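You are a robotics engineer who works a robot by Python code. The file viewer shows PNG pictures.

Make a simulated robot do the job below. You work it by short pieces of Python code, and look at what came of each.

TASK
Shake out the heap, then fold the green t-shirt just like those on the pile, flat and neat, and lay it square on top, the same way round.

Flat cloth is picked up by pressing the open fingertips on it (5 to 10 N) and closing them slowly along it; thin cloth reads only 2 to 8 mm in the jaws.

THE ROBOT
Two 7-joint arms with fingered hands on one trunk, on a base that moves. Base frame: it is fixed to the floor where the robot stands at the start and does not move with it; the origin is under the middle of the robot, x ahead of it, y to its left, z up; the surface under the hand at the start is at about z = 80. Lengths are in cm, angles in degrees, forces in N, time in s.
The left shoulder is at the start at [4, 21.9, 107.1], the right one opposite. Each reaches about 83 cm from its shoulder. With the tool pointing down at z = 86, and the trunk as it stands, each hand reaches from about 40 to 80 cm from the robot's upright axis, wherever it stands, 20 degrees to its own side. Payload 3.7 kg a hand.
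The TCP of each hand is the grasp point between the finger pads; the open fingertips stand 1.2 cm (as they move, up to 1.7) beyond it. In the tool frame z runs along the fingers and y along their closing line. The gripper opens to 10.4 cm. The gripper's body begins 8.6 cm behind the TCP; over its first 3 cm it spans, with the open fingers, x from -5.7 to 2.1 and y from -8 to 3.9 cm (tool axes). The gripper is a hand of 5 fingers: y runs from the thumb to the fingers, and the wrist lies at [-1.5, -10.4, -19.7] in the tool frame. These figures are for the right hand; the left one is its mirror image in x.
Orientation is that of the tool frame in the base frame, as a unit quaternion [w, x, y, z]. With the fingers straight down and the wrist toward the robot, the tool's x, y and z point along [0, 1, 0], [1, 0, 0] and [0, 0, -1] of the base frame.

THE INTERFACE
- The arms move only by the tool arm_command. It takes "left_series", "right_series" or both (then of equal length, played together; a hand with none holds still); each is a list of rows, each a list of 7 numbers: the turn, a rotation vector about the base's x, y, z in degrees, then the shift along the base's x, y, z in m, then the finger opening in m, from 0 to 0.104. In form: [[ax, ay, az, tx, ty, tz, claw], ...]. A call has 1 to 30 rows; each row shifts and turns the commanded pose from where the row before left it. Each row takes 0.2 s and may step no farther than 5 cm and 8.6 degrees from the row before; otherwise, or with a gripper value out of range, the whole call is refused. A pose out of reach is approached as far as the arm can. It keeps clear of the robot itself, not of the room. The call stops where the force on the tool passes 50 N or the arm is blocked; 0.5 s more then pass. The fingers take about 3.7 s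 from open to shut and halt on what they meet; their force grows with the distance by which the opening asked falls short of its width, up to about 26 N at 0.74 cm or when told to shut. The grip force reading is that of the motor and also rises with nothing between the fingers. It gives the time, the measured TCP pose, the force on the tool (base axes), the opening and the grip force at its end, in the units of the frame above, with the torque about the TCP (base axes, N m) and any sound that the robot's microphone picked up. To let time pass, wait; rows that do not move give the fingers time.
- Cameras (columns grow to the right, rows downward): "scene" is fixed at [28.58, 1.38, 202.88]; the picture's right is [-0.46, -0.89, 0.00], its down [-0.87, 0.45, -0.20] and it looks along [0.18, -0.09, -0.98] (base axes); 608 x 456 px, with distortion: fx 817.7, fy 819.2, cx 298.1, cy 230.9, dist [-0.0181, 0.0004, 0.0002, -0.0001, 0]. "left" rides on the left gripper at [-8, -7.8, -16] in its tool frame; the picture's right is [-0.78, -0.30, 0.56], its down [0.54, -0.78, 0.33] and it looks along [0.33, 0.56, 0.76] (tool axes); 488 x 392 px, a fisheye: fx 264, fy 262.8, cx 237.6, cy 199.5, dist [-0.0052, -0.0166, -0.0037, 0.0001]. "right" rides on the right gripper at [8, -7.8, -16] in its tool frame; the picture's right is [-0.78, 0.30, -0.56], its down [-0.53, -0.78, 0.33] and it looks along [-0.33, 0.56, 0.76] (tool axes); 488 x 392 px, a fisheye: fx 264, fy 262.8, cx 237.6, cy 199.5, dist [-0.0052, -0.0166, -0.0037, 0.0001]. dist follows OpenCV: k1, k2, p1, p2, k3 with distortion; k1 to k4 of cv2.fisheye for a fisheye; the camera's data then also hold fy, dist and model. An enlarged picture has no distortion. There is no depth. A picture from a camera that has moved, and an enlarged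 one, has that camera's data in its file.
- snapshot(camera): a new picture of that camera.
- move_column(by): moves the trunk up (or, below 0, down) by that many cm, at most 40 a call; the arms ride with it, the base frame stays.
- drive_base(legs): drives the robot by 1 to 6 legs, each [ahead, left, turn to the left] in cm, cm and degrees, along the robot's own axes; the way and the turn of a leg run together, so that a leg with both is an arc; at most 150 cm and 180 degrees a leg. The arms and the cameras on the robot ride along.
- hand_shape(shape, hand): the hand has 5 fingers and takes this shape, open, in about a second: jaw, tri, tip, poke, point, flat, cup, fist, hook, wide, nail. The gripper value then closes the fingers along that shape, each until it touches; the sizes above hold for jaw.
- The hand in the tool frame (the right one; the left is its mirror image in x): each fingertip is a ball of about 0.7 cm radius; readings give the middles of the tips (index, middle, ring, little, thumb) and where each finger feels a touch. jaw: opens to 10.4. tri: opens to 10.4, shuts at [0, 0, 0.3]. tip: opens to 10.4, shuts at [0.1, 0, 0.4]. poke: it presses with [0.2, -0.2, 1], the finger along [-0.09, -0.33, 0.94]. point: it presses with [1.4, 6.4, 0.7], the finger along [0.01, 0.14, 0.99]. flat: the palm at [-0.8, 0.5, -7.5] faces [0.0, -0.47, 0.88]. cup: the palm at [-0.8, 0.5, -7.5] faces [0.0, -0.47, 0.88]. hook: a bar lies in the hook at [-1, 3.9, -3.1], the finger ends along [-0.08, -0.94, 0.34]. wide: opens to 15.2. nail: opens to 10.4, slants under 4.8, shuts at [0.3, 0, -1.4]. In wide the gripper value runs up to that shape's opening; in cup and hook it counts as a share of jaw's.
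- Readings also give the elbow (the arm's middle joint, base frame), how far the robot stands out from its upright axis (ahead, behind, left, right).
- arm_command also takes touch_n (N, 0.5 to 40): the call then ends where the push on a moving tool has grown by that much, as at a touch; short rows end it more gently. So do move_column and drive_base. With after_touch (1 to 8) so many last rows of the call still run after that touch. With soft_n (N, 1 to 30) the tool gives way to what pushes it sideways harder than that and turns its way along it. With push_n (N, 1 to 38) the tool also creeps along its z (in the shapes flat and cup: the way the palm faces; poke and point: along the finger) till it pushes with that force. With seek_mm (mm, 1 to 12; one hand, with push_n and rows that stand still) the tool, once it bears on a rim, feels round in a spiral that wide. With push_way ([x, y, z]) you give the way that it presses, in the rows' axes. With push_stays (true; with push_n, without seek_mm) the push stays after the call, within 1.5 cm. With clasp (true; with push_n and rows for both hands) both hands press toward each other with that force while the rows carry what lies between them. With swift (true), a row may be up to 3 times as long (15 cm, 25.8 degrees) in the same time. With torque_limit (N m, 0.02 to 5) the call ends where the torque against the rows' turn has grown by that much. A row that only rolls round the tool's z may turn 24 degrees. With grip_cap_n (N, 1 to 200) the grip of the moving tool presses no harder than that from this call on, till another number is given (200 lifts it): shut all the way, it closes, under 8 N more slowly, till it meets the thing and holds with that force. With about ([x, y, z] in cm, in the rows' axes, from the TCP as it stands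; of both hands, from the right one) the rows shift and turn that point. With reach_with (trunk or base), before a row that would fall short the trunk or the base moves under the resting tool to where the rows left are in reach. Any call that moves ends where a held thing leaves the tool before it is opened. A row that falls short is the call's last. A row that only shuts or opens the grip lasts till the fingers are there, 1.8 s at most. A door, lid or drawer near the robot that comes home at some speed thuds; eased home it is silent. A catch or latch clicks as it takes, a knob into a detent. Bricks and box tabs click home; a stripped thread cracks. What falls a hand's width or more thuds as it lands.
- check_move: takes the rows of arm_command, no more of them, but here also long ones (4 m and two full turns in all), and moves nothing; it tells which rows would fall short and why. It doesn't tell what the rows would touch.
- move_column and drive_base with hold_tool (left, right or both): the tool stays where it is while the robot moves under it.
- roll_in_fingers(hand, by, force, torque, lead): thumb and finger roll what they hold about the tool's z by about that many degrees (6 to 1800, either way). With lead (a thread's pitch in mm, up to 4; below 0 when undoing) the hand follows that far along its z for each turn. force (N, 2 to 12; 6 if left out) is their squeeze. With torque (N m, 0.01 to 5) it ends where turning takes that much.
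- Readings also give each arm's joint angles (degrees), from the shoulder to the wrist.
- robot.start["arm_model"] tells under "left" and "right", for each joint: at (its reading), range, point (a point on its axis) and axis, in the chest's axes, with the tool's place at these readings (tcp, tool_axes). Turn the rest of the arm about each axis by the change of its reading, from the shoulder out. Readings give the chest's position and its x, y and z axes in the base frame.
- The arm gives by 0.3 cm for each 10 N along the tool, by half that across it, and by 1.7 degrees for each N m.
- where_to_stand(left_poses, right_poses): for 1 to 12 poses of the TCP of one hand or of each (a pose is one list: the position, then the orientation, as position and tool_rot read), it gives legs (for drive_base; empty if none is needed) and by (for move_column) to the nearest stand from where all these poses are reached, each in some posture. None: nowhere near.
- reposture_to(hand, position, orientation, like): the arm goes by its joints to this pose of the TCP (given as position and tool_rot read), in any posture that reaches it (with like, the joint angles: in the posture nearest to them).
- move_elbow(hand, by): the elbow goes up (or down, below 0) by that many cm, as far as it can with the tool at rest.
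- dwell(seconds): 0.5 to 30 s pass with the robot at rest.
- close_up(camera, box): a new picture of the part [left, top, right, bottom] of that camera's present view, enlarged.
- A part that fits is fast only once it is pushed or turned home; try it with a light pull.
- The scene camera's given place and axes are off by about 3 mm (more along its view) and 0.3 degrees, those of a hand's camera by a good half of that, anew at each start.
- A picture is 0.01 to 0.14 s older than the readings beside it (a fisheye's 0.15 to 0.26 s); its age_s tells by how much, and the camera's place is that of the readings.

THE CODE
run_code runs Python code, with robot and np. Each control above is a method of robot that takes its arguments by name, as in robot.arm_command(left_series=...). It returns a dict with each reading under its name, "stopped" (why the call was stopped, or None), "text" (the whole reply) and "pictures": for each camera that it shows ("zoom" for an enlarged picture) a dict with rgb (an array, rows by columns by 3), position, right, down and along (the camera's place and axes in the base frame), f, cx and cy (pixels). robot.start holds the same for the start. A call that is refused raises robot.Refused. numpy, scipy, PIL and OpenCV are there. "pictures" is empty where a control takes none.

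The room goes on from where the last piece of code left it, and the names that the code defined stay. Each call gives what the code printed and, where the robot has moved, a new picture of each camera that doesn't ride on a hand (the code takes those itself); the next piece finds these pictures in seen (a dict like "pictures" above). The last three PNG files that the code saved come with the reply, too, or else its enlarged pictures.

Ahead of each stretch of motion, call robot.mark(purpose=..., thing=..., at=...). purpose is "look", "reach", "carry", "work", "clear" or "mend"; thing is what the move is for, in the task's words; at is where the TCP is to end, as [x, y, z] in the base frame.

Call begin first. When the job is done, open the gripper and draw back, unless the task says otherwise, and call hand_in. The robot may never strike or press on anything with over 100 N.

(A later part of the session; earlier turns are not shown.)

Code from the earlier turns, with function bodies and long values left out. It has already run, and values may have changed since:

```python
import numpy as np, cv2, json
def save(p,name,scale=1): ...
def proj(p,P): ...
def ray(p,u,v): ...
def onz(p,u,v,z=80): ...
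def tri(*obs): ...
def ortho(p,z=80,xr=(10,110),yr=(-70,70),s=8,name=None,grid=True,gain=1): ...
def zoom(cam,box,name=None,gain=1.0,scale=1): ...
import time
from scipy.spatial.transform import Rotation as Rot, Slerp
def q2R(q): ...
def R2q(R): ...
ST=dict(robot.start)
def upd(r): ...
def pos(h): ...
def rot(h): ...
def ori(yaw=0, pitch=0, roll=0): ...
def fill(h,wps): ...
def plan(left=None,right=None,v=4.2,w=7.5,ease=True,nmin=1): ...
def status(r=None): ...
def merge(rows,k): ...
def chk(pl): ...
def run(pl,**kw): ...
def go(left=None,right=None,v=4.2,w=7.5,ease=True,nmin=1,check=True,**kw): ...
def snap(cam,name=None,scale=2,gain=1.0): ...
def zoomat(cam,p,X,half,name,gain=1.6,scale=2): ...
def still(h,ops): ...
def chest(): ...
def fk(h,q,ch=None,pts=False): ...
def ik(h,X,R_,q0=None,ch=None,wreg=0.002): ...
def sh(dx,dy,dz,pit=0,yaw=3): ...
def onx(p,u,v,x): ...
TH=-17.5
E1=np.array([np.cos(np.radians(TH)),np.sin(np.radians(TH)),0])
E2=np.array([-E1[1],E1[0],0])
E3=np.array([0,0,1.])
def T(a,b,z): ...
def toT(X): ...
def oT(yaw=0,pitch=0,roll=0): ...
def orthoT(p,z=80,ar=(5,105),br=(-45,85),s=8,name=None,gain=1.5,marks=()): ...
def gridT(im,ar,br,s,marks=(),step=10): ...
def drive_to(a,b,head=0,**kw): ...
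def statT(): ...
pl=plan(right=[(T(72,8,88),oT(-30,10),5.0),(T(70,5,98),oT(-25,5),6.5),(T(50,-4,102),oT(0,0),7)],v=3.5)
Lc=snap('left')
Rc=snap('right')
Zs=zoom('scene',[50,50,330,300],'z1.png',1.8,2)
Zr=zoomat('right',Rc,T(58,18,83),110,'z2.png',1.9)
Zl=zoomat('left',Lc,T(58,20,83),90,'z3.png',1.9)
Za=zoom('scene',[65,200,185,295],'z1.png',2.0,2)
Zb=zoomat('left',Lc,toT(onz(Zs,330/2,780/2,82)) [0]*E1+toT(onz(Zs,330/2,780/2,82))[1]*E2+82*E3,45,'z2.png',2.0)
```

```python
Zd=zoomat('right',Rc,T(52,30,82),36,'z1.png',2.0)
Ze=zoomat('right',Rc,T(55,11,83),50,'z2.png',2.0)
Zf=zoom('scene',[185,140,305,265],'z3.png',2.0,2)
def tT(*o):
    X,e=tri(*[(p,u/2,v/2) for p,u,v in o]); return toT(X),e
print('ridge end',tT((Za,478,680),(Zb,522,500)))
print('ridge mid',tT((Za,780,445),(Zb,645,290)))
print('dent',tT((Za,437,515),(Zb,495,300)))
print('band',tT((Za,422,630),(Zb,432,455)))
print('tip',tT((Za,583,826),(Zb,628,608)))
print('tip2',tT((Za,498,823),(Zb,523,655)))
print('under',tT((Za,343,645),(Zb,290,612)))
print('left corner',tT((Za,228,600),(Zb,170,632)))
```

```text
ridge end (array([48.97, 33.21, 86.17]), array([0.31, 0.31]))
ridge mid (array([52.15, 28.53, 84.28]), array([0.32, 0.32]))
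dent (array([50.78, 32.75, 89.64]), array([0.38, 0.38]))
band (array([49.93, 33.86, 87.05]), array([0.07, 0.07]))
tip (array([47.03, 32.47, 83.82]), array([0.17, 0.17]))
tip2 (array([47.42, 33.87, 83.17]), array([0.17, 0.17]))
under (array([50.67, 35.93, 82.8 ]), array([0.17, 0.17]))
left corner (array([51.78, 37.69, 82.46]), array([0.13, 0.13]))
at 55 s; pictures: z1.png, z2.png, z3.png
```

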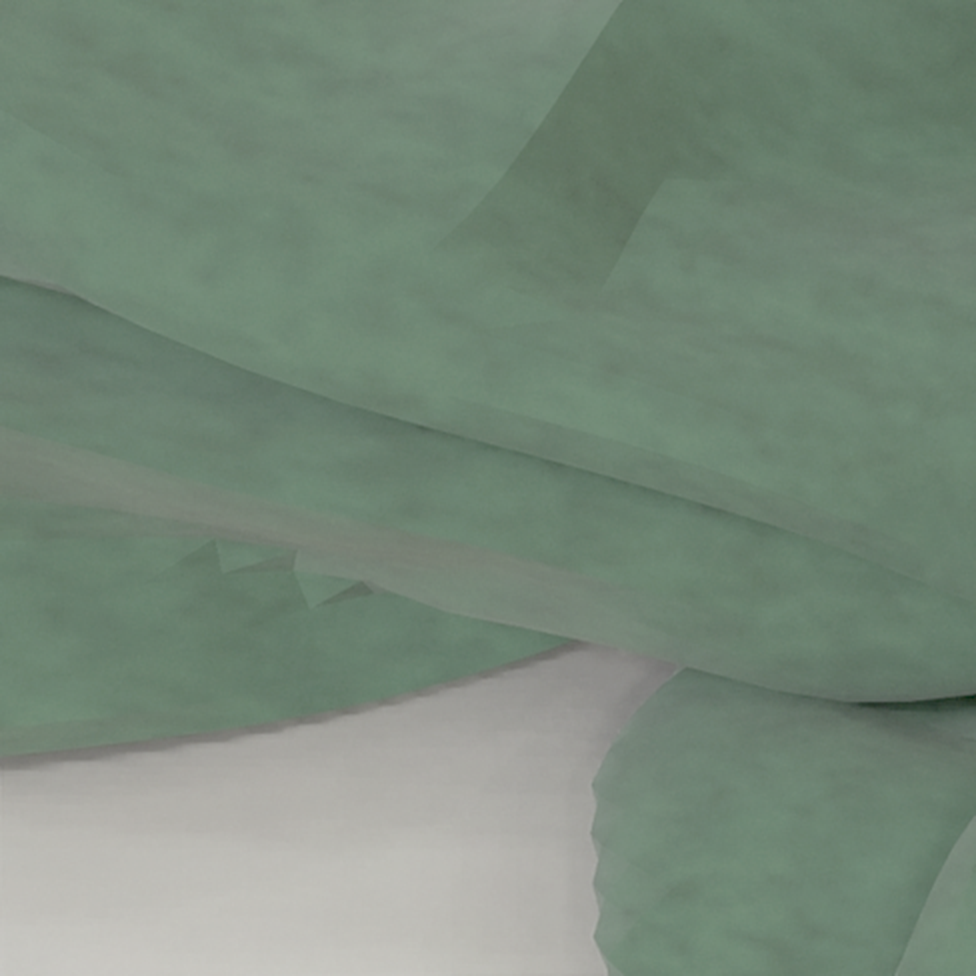

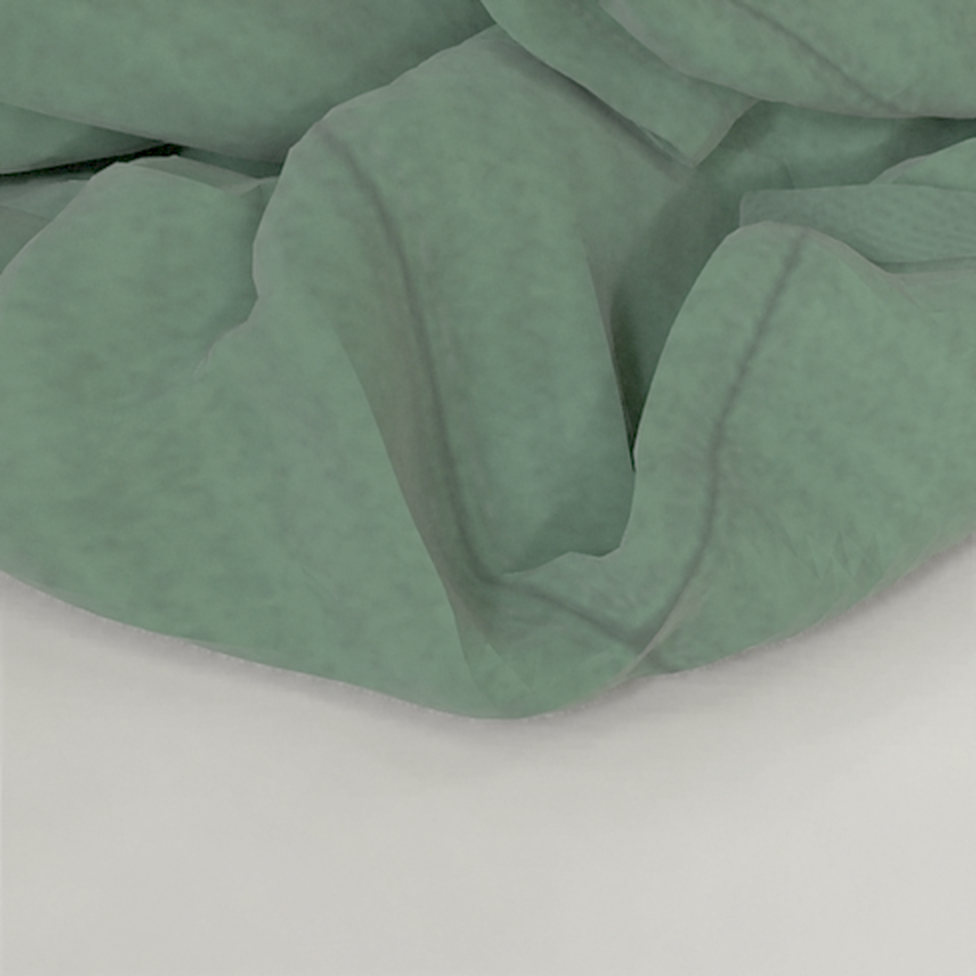

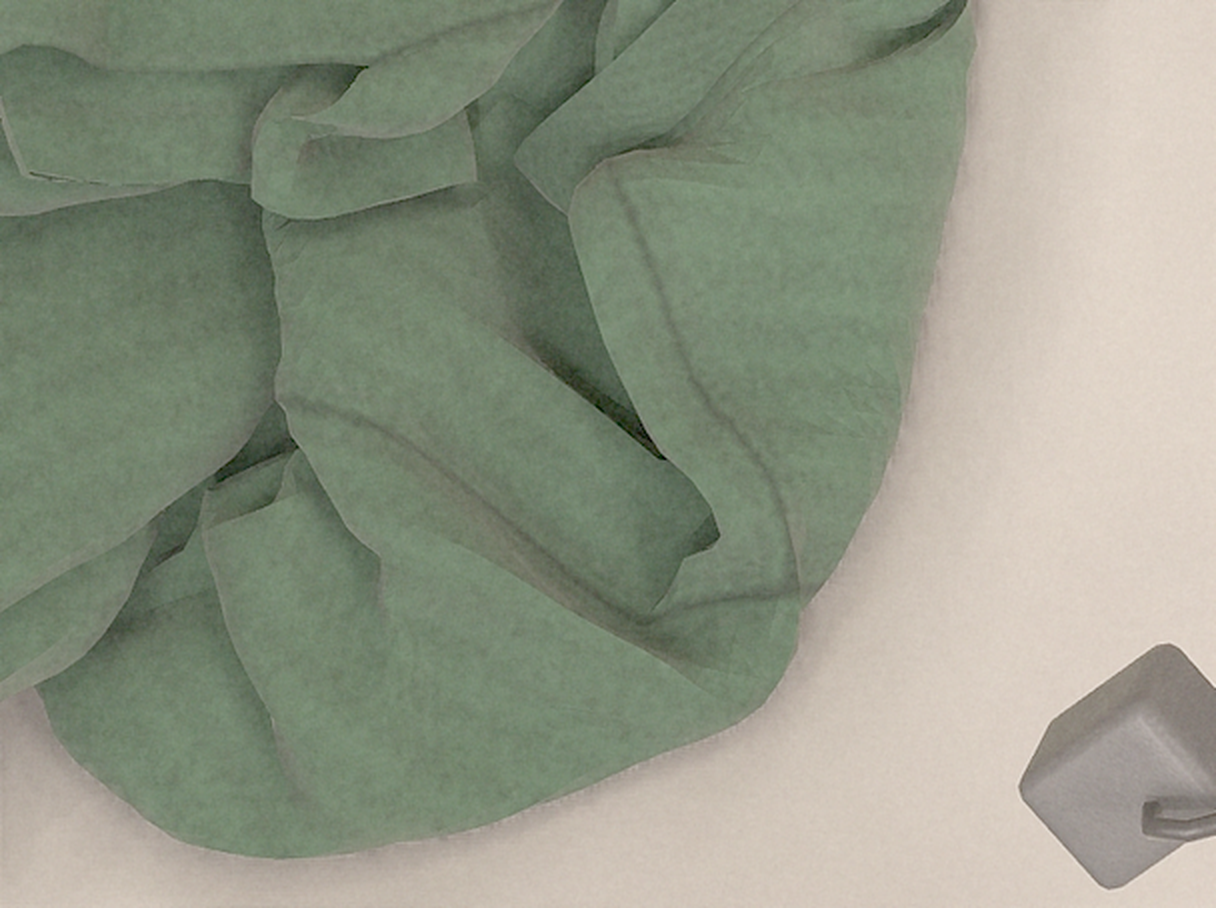

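```python
print('junction',tT((Ze,643,645),(Zf,800,592)))
print('valley',tT((Ze,500,575),(Zf,655,608)))
print('notch',tT((Ze,620,548),(Zf,719,540)))
print('seam start',tT((Ze,805,230),(Zf,610,165)))
print('seam mid',tT((Ze,720,440),(Zf,705,400)))
print('armhole far',tT((Ze,320,122),(Zf,283,400)))
print('outer',toT(onz(Zf,880/2,490/2,82)),toT(onz(Zf,765/2,700/2,82)),toT(onz(Zf,660/2,455/2,83)))
for yaw in (-50,-70): print(ik('right',T(54.8,9.3,83),oT(yaw)))
```

```text
junction (array([54.22,  9.23, 79.01]), array([0.18, 0.18]))
valley (array([54.61, 12.43, 77.7 ]), array([0.07, 0.07]))
notch (array([55.44, 10.69, 80.08]), array([0.25, 0.25]))
seam start (array([63.02, 11.6 , 82.91]), array([0.18, 0.18]))
seam mid (array([58.12, 10.41, 81.53]), array([0.28, 0.28]))
armhole far (array([59.28, 19.19, 82.63]), array([0.13, 0.13]))
outer [55.26  7.34 82.  ] [51.28 10.44 82.  ] [56.55 11.72 83.  ]
(array([  88.,   30.,  -95.,   93., -126.,   99.,  -67.]), 0.0, 0.0)
(array([  88.,   23.,  -96.,   83., -120.,  107.,  -53.]), 0.0, 0.0)
at 55 s; pictures: none, as the robot has not moved
```

```python
robot.mark(purpose="reach",thing="green t-shirt (shoulder end)",at=T(54.3,9.4,81.8).round(1).tolist())
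go(right=[(T(54,8,94),oT(-60),5.5),(T(54.3,9.4,88.5),oT(-70),5.5),(T(54.3,9.4,82.2),oT(-70),5.5)],v=3.5)
statT()
Rc=snap('right'); Lc=snap('left'); zoomat('right',Rc,pos('right'),80,'z1.png',1.9); zoomat('left',Lc,pos('right'),45,'z2.png',1.9);
```

```text
rows=14 wall=25.2
t 59.3 stopped None base [-0.27 27.04] -0.1 chest z 107.08
  left [ 43.85  53.84 100.1 ] F [0.  0.  0.6] op 7.19 g 0.1 q [93.9, 66.8, -67.3, 122.4, 74.9, -89.6, 52.8]
  right [54.36  9.38 82.21] F [-0.9  0.2  0.2] op 5.47 g 0.0 q [99.3, 20.9, -113.6, 84.3, -106.3, 96.2, -46.8]
at 60 s; pictures: scene, z1.png, z2.png
```

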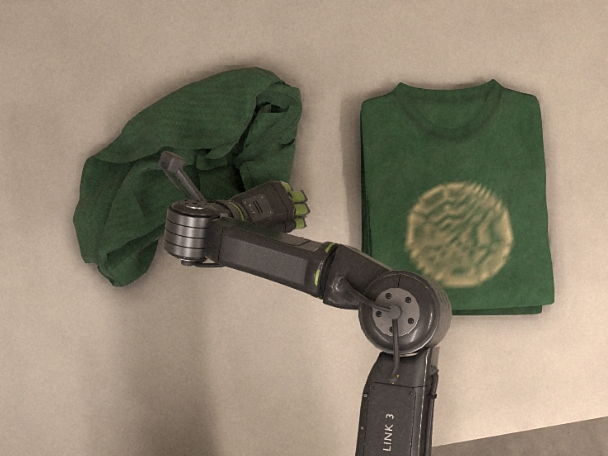

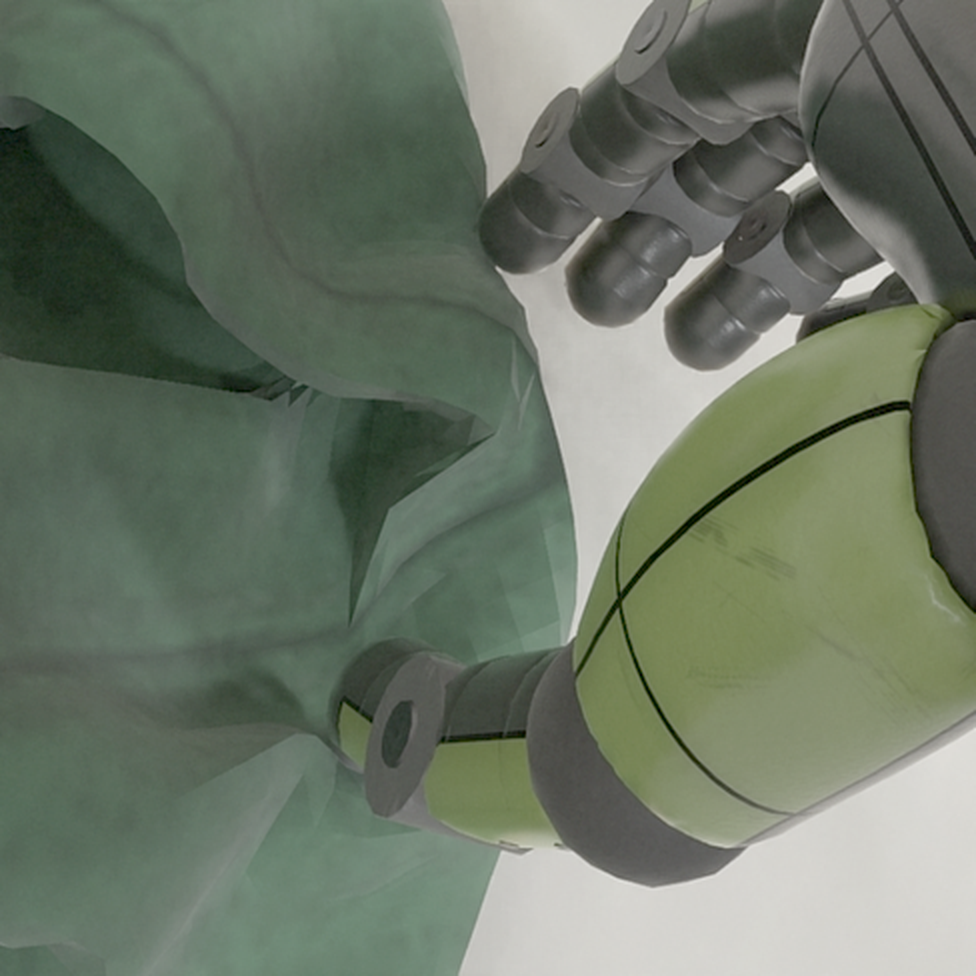

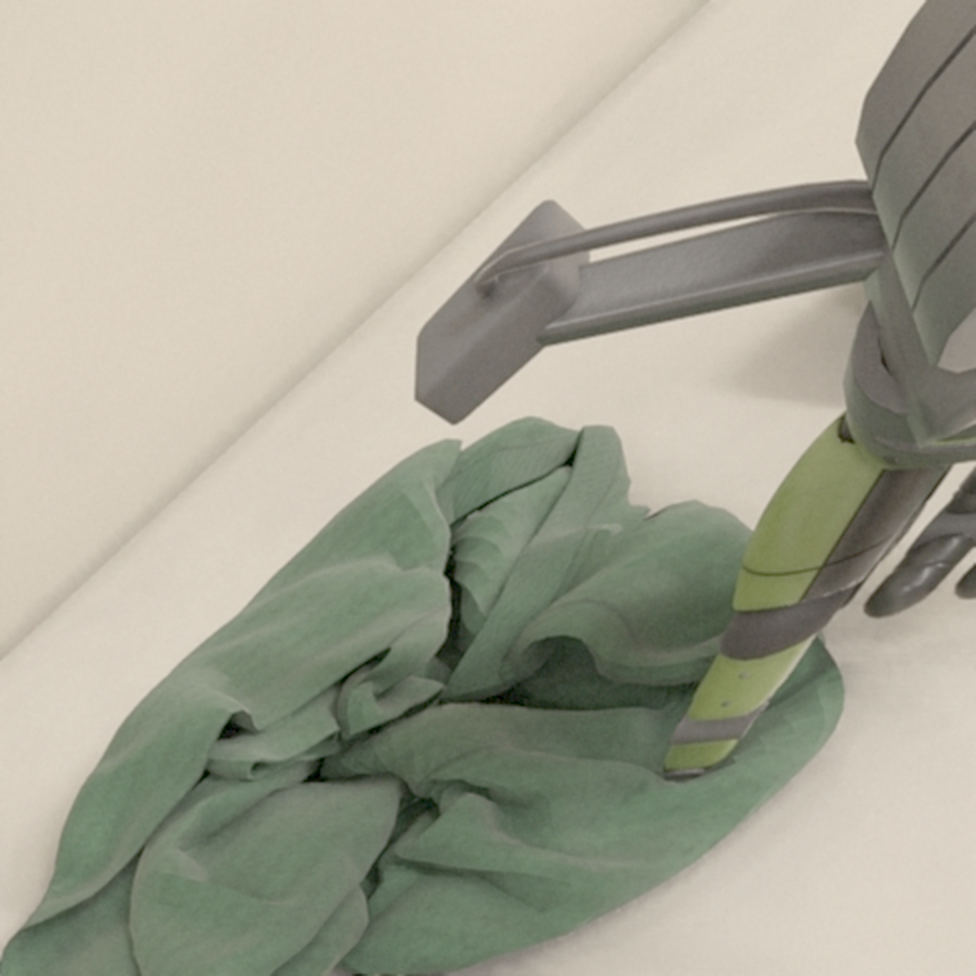

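```python
r=run({'right':[[0,0,0,0,0,-0.006,0.055]]+still('right',[4.4,3.3,2.2,1.1,0,0])['right']},push_n=4)
statT(); print(ST['right_fingertips'])
Rc=snap('right'); zoomat('right',Rc,pos('right'),70,'z1.png',1.9);
```

```text
rows=7 wall=94.9
t 64.7 stopped None base [-0.27 27.04] -0.1 chest z 107.08
  left [ 43.85  53.85 100.09] F [ 0.1 -0.3  0.6] op 7.19 g 0.0 q [93.9, 66.8, -67.3, 122.3, 74.9, -89.6, 52.8]
  right [54.38  9.42 80.98] F [0.5 0.5 5.7] op 0.53 g 26.6 q [98.0, 20.8, -114.1, 84.1, -107.4, 95.0, -45.8]
[[0.54, 1.17, 0.39], [-1.05, 0.67, 0.16], [-2.79, 0.46, 0.16], [-4.33, 0.78, -1.22], [0.06, 0.06, -0.09]]
at 66 s; pictures: scene, z1.png
```

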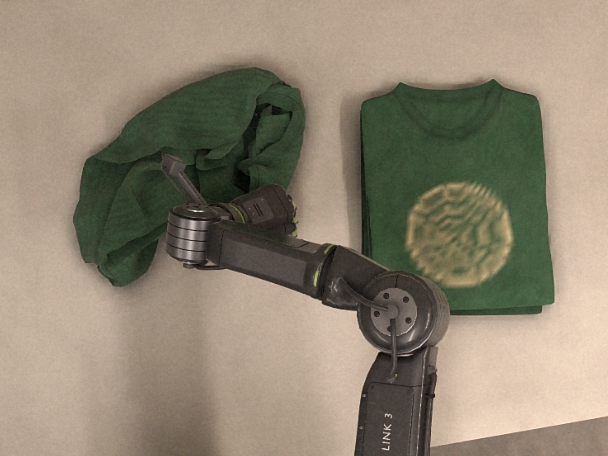

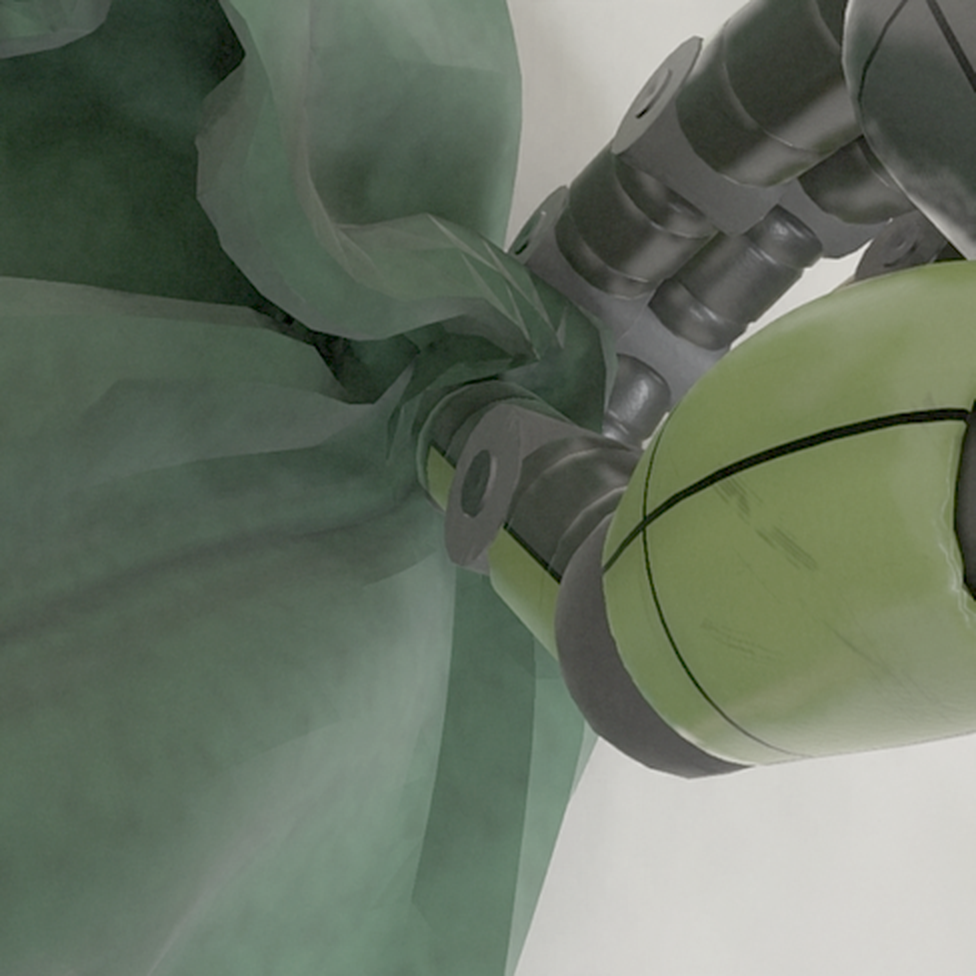

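```python
def shakeL(az,roll=-80,down=0): return Rot.from_euler('z',az+TH,degrees=True)*Rot.from_euler('y',down,degrees=True)*Rot.from_euler('x',roll,degrees=True)*ori(0,90)
robot.mark(purpose="work",thing="green t-shirt (lift by one shoulder and shake out)",at=T(54,21,157).round(1).tolist())
hs=shakeL(-65,-75)
mid=Slerp([0,1],Rot.concatenate([rot('left'),hs]))
wr=[(T(54.5,11,90),oT(-65),0),(T(55,18,120),oT(-25,25),0),(T(54,21,157),oT(0,62),0)]
wl=[(T(44.5,54,102),mid(0.1),7),(T(46,54,110),mid(0.5),7),(T(48,50,118),hs,7)]
pl=plan(left=wl,right=wr,v=3.9); t=chk(pl); print(len(pl['right']),t)
if 'every row' in t:
    r=run(pl); statT(); print(ST['right_fingertips'])
    Rc=snap('right'); Lc=snap('left','l.png',gain=1.5); Z1=zoom('right',[0,160,320,392],'z1.png',1.9,2)
```

```text
22 every row is in reach
left fingertips at the last pose, as now bent (base frame): [[64.9, 33.3, 119.6], [65.2, 33.4, 118.1], [65.7, 33.8, 116.5], [65.9, 35.2, 115.1], [56.8, 32.4, 116.9]]
right fingertips at the last pose, as now bent (base frame): [[58.7, 3.7, 157.6], [57.9, 2.6, 157.2], [57.1, 1.0, 157.0], [55.7, -0.1, 157.8], [57.7, 3.9, 156.8]]
rows=22 wall=138.4
t 71.7 stopped None base [-0.27 27.04] -0.1 chest z 107.0
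  left [ 47.96  49.99 118.05] F [-1.3 -0.8  0.5] op 7.19 g 0.1 q [68.7, 84.9, -52.9, 124.8, 31.7, -11.6, 141.9]
  right [ 53.9   20.96 156.66] F [ 0.   0.2 -1. ] op 0.0 g 25.7 q [150.7, 5.1, -89.9, 39.6, -114.4, 59.5, -139.0]
[[0.48, 1.28, 0.52], [-1.08, 0.15, 0.17], [-2.84, 0.14, 0.12], [-4.22, 0.42, -1.18], [0.29, 0.25, -0.05]]
at 73 s; pictures: scene, l.png, z1.png
```

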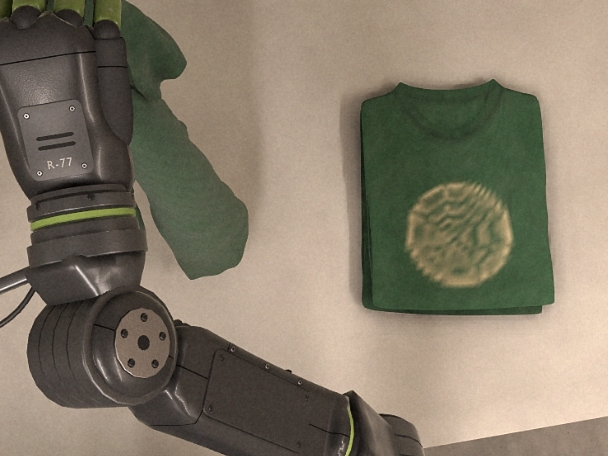

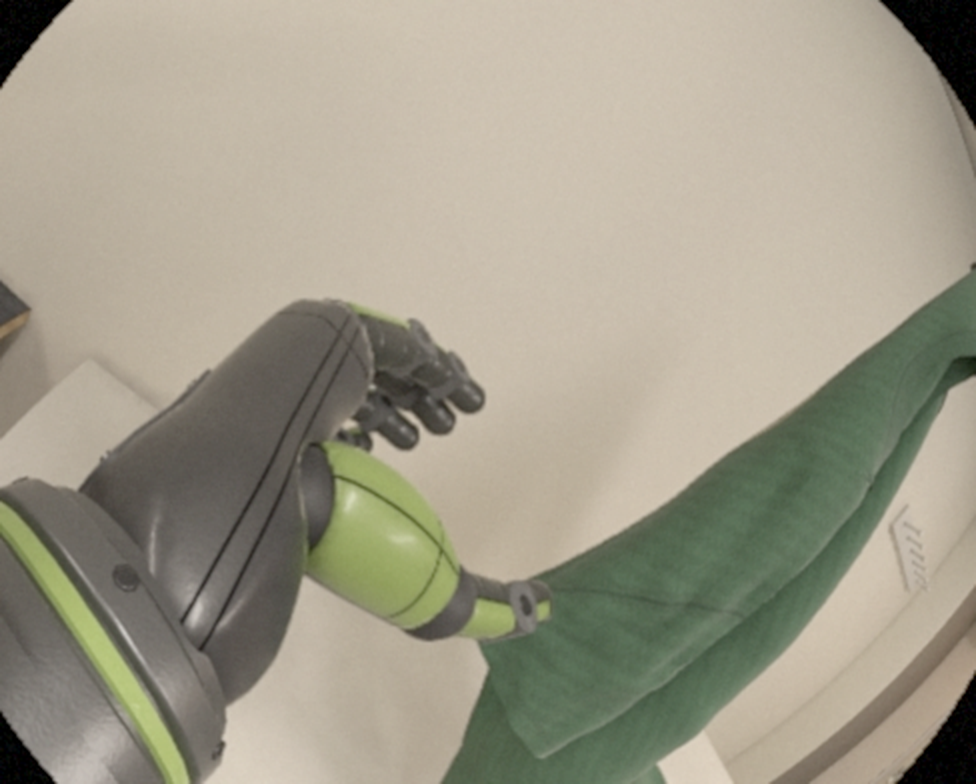

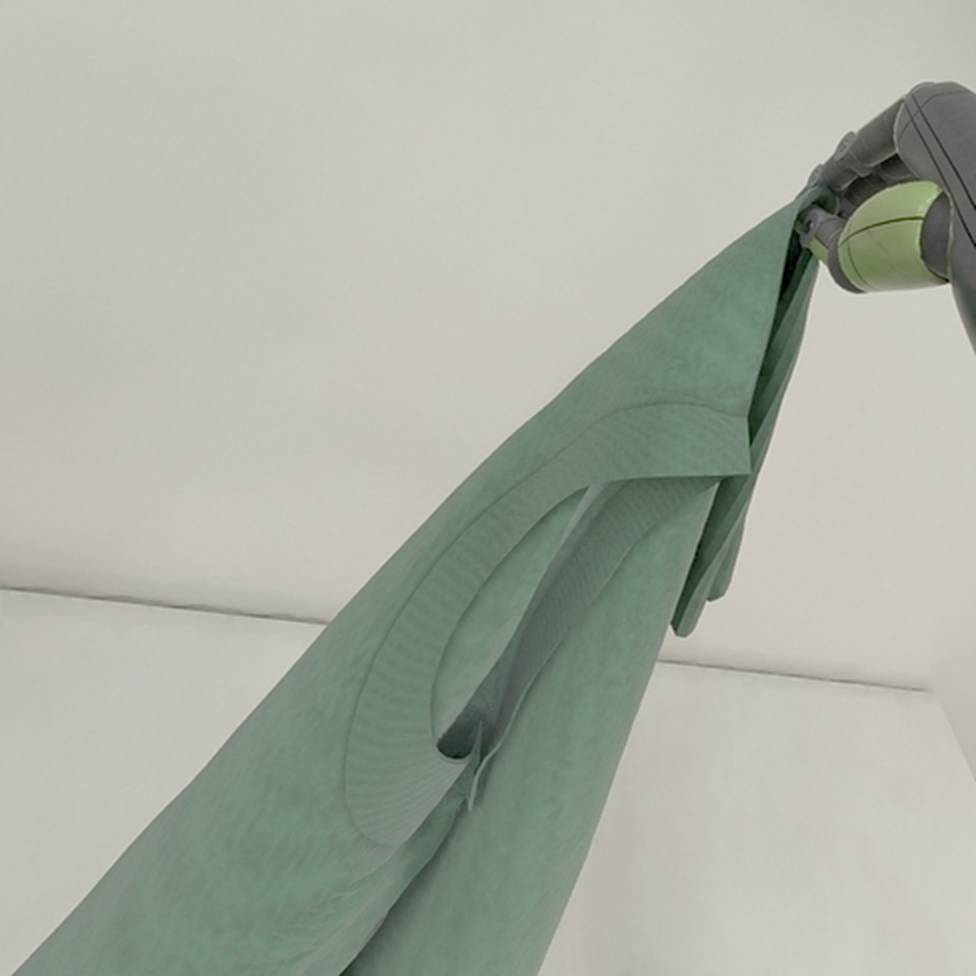

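```python
Z2=zoom('left',[220,130,488,392],'z2.png',1.9,2)
Z3=zoom('left',[300,230,440,370],'z3.png',1.9,2)
Z4=zoom('right',[0,330,140,392],'z1.png',1.9,2)
```

```text
at 78 s; pictures: z2.png, z3.png, z1.png
```

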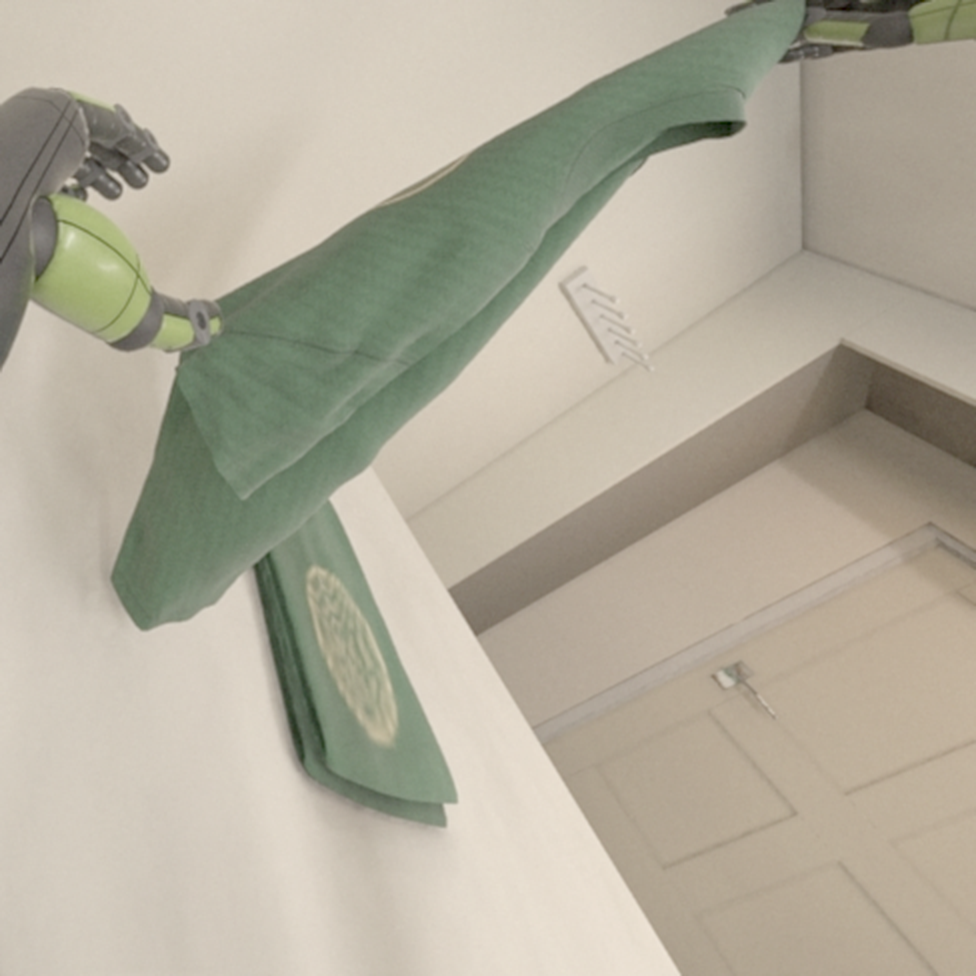

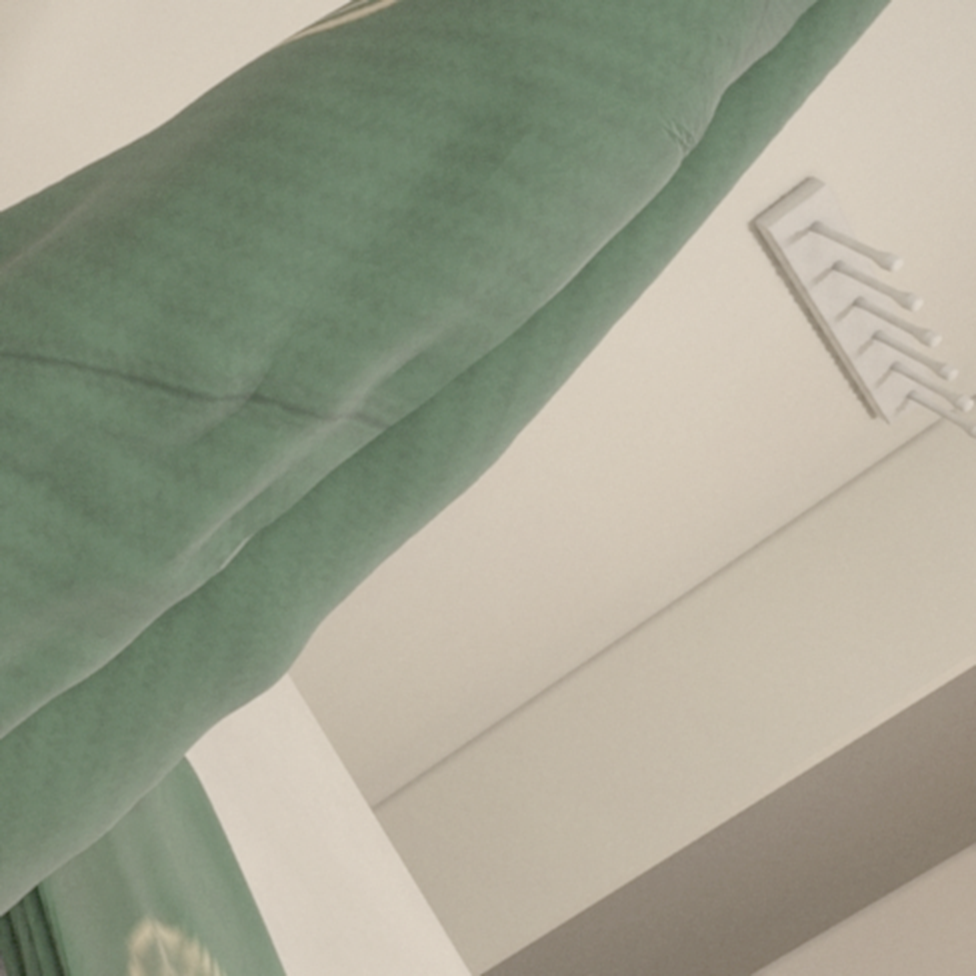

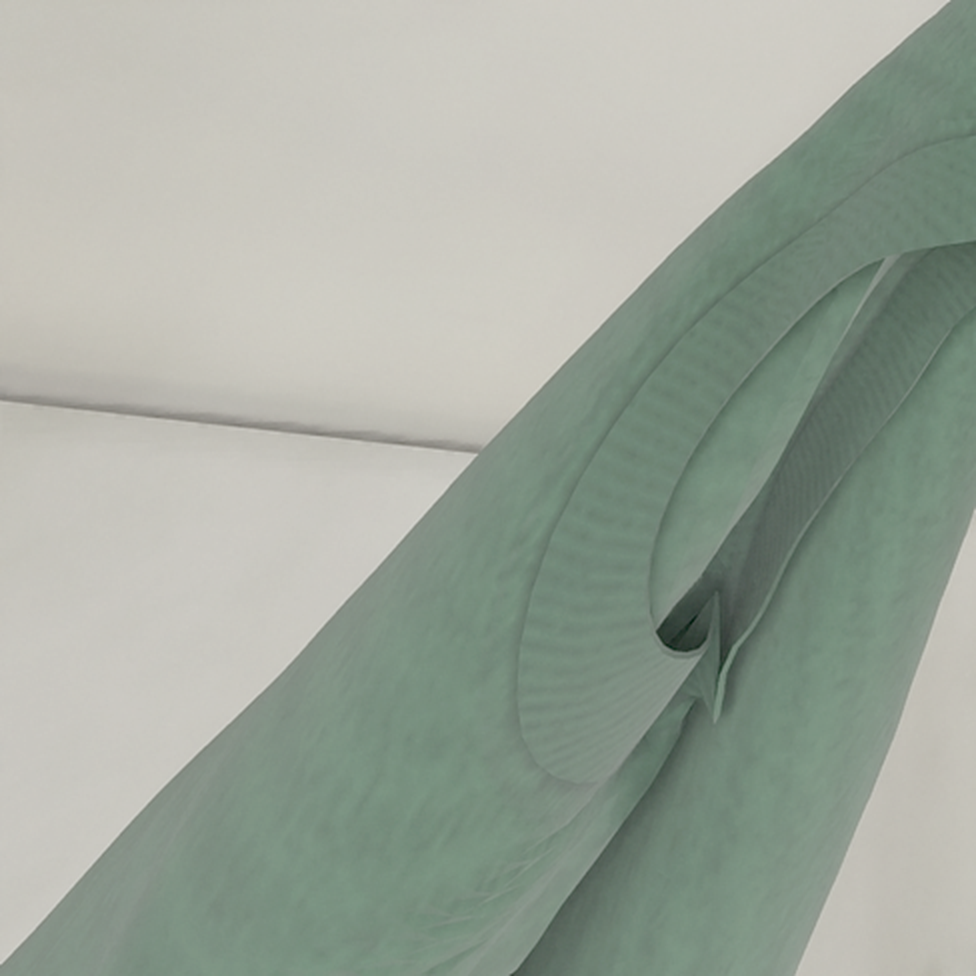

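```python
Z4=zoom('right',[0,372,260,392],'z1.png',1.9,2)
print(Z4['along'],Z4['f'],toT(Z4['position']),toT(Z3['position']))
d=ray(Z3,392/2,428/2)
for s in (38,42,46,50): X=Z3['position']+d*s; print(toT(X),(proj(Z4,X)*2).round())
Z5=zoom('scene',[60,0,300,300],'z2.png',1.8,2)
```

```text
[ 0.7883 -0.6007  0.1335] 216.9 [ 36.25  29.03 157.39] [ 32.51  60.57 123.67]
[ 47.56  25.84 120.34] [-441. 2122.]
[ 49.14  22.18 119.99] [  46. 1630.]
[ 50.73  18.52 119.64] [ 317. 1357.]
[ 52.31  14.87 119.28] [ 489. 1183.]
at 78 s; pictures: z1.png, z2.png
```

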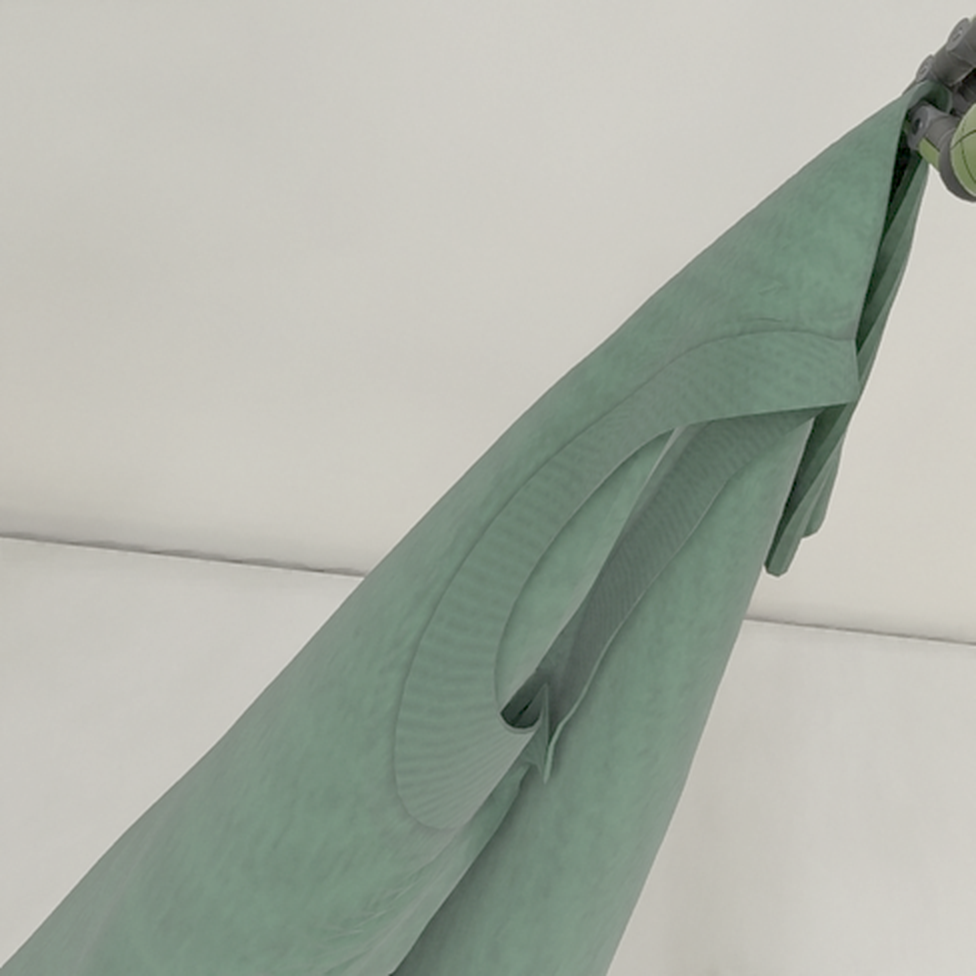

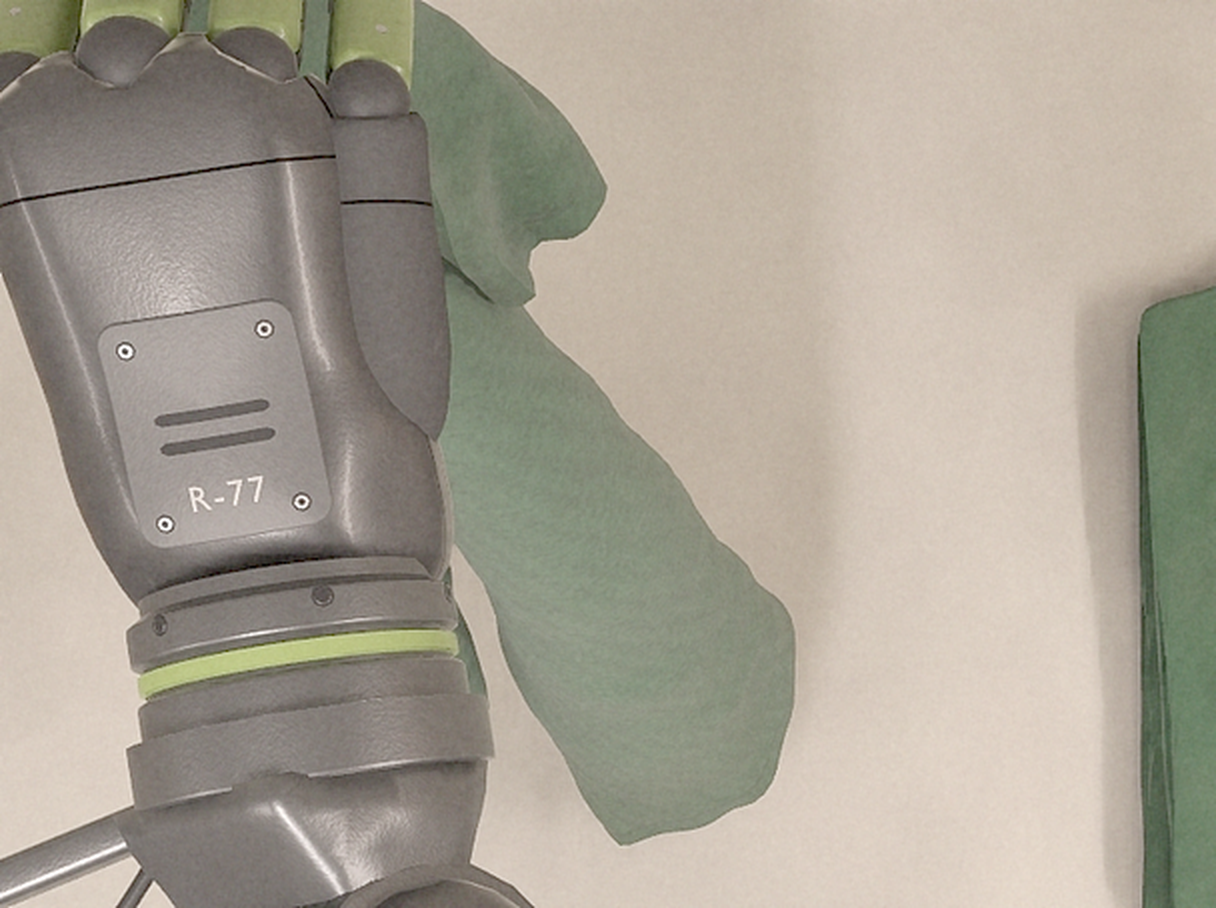

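```python
print('neck2',tT((Z4,548,780),(Z3,700,140)), 'collar tip1',tT((Z4,858,400),(Z2,745,125)))
def chT(a,b,head,z=107): return T(a,b,z),Rot.from_euler('z',head+TH,degrees=True).as_matrix()
def wrist(h,X,R_): return X+R_.apply([-1.5 if h=='right' else 1.5,-10.4,-19.7])
def wdist(h,X,R_,ch):
    c,C=ch; s=c+C@np.array([3.8,21.9 if h=='left' else -21.9,0]); return np.linalg.norm(wrist(h,X,R_)-s)
for zt in(107,119):
  for H in(30,45,60):
    out=[]
    for (e2,z,pit) in[(8,142,60),(25,125,45),(45,103,30),(66,82,20)]:
        bs=[b for b in range(-50,70,2) if 28<wdist('right',T(71,e2,z),oT(65,pit),chT(0,b,H,zt))<59 and 27<wdist('left',T(34,e2,z),oT(65,pit),chT(0,b,H,zt))<59]
        out.append((bs[0],bs[-1]) if bs else None)
    print(zt,H,out)
```

```text
neck2 (array([ 50.86,  21.31, 134.  ]), array([0.3, 0.3])) collar tip1 (array([ 48.76,  20.54, 149.  ]), array([0.24, 0.24]))
107 30 [None, (2, 28), (16, 56), (40, 68)]
107 45 [(-12, 0), (-10, 26), (6, 54), (30, 68)]
107 60 [(-24, -2), (-18, 26), (-4, 54), (22, 68)]
119 30 [(-18, 10), (-8, 32), (14, 56), (48, 68)]
119 45 [(-30, 10), (-16, 32), (4, 54), (36, 68)]
119 60 [(-38, 10), (-26, 32), (-4, 54), (28, 68)]
at 78 s; pictures: none, as the robot has not moved
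```

```python
robot.mark(purpose="reach",thing="green t-shirt (other shoulder end)",at=T(47,36,110).round(1).tolist())
t0=time.time(); r=robot.move_column(by=12); upd(r); print(time.time()-t0); statT()
hs=shakeL(-42,-85)
wr=[(T(49,13,157),oT(-38,58),0),(T(59,22,145),oT(-40,48),0)]
wl=[(T(46,44,120),shakeL(-55,-80),6),(T(47,37,110),hs,5)]
pl=plan(left=wl,right=wr,v=2.8); t=chk(pl); print(len(pl['right']),t)
if 'every row' in t:
    r=run(pl); statT(); print(ST['right_fingertips'])
    Rc=snap('right'); Lc=snap('left','l.png',gain=1.5); Z1=zoom('right',[0,160,320,392],'z1.png',1.9,2)
```

```text
28.924835443496704
t 79.8 stopped None base [-0.27 27.04] -0.1 chest z 119.11
  left [ 48.1   50.01 130.04] F [-0.8 -0.7  0.6] op 7.19 g 0.1 q [72.2, 85.2, -56.8, 124.7, 29.5, -11.2, 144.1]
  right [ 54.04  20.93 168.63] F [-0.   0.4 -0.9] op 0.0 g 26.1 q [150.5, 5.3, -89.6, 40.1, -114.9, 59.8, -138.7]
14 every row is in reach
left fingertips at the last pose, as now bent (base frame): [[59.7, 23.0, 111.0], [59.8, 23.0, 109.4], [59.8, 23.5, 107.8], [59.2, 24.7, 106.3], [52.3, 18.7, 109.7]]
right fingertips at the last pose, as now bent (base frame): [[63.8, 2.6, 145.8], [62.0, 2.5, 145.1], [60.5, 1.7, 145.2], [58.9, 1.6, 146.2], [63.0, 3.4, 145.3]]
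rows=14 wall=108.2
t 83.5 stopped None base [-0.27 27.04] -0.1 chest z 119.15
  left [ 46.91  36.96 110.02] F [-1.  -0.5  0.5] op 5.02 g 0.1 q [26.4, 39.5, -51.2, 138.6, -33.3, -69.0, 151.4]
  right [ 58.82  22.01 145.08] F [ 0.1  0.4 -1.1] op 0.0 g 25.5 q [134.5, -7.5, -99.4, 49.6, -134.1, 101.2, -106.1]
[[0.48, 1.28, 0.52], [-1.08, 0.15, 0.17], [-2.84, 0.14, 0.12], [-4.22, 0.42, -1.18], [0.29, 0.25, -0.05]]
at 85 s; pictures: scene, l.png, z1.png
```

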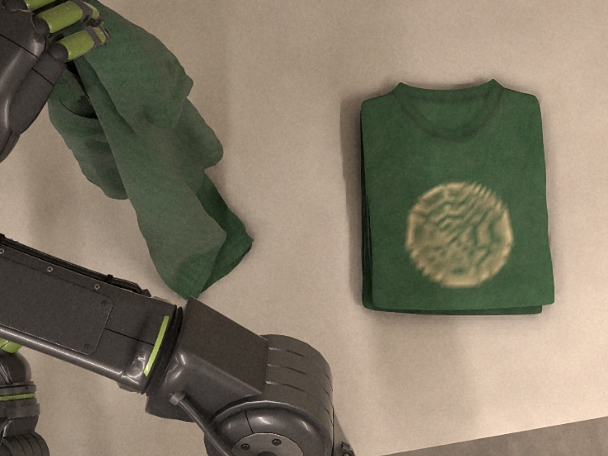

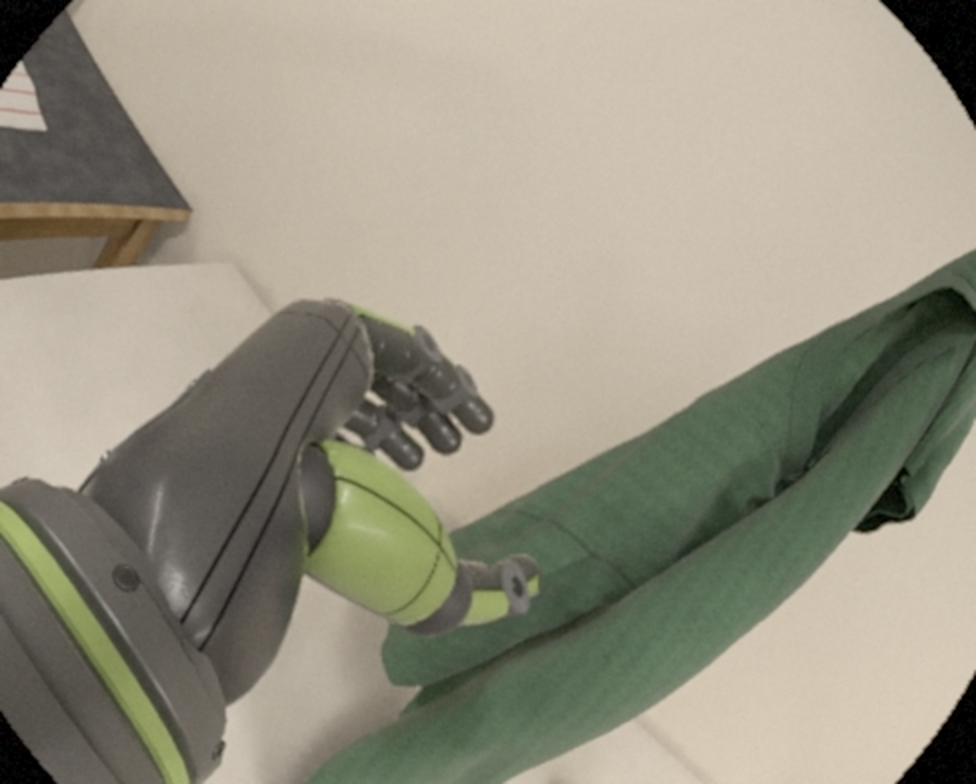

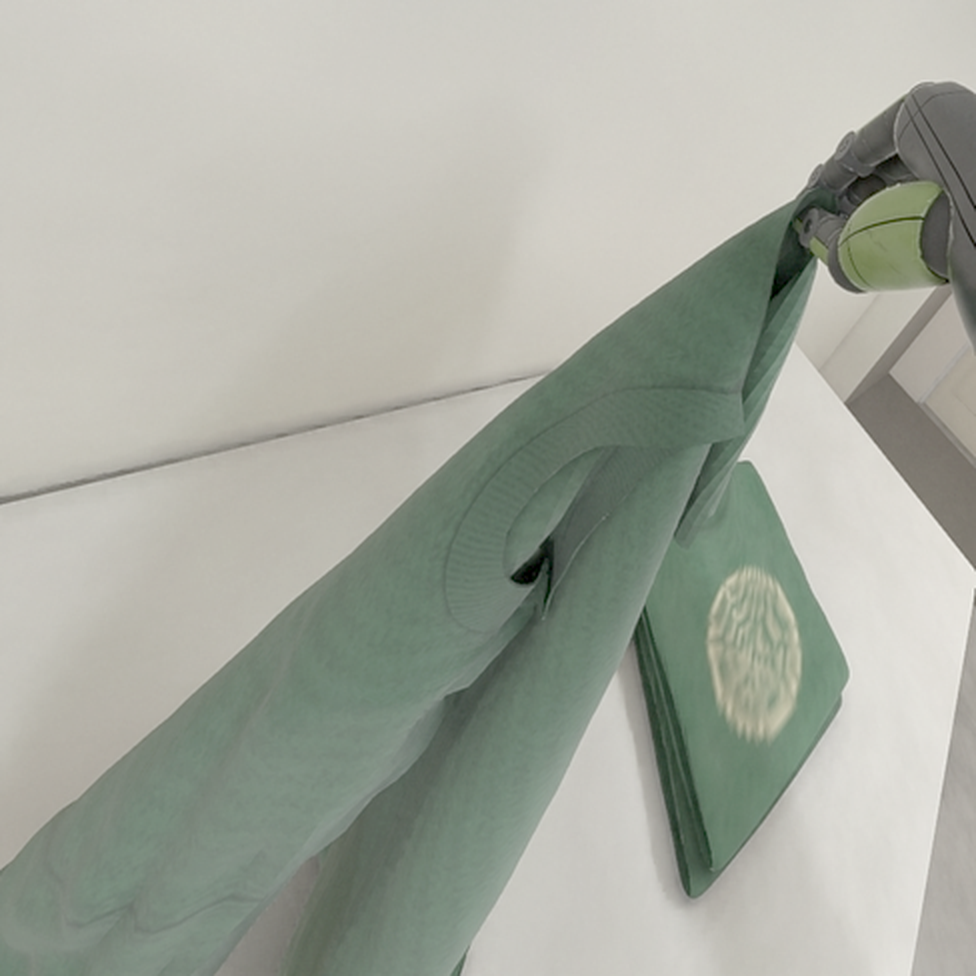

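```python
Z1=zoom('right',[0,200,400,392],'z1.png',2.0,2)
Z2=zoom('left',[190,190,440,392],'z2.png',2.0,2)
Z3=zoom('scene',[20,20,270,310],'z3.png',2.0,2)
```

```text
at 87 s; pictures: z1.png, z2.png, z3.png
```

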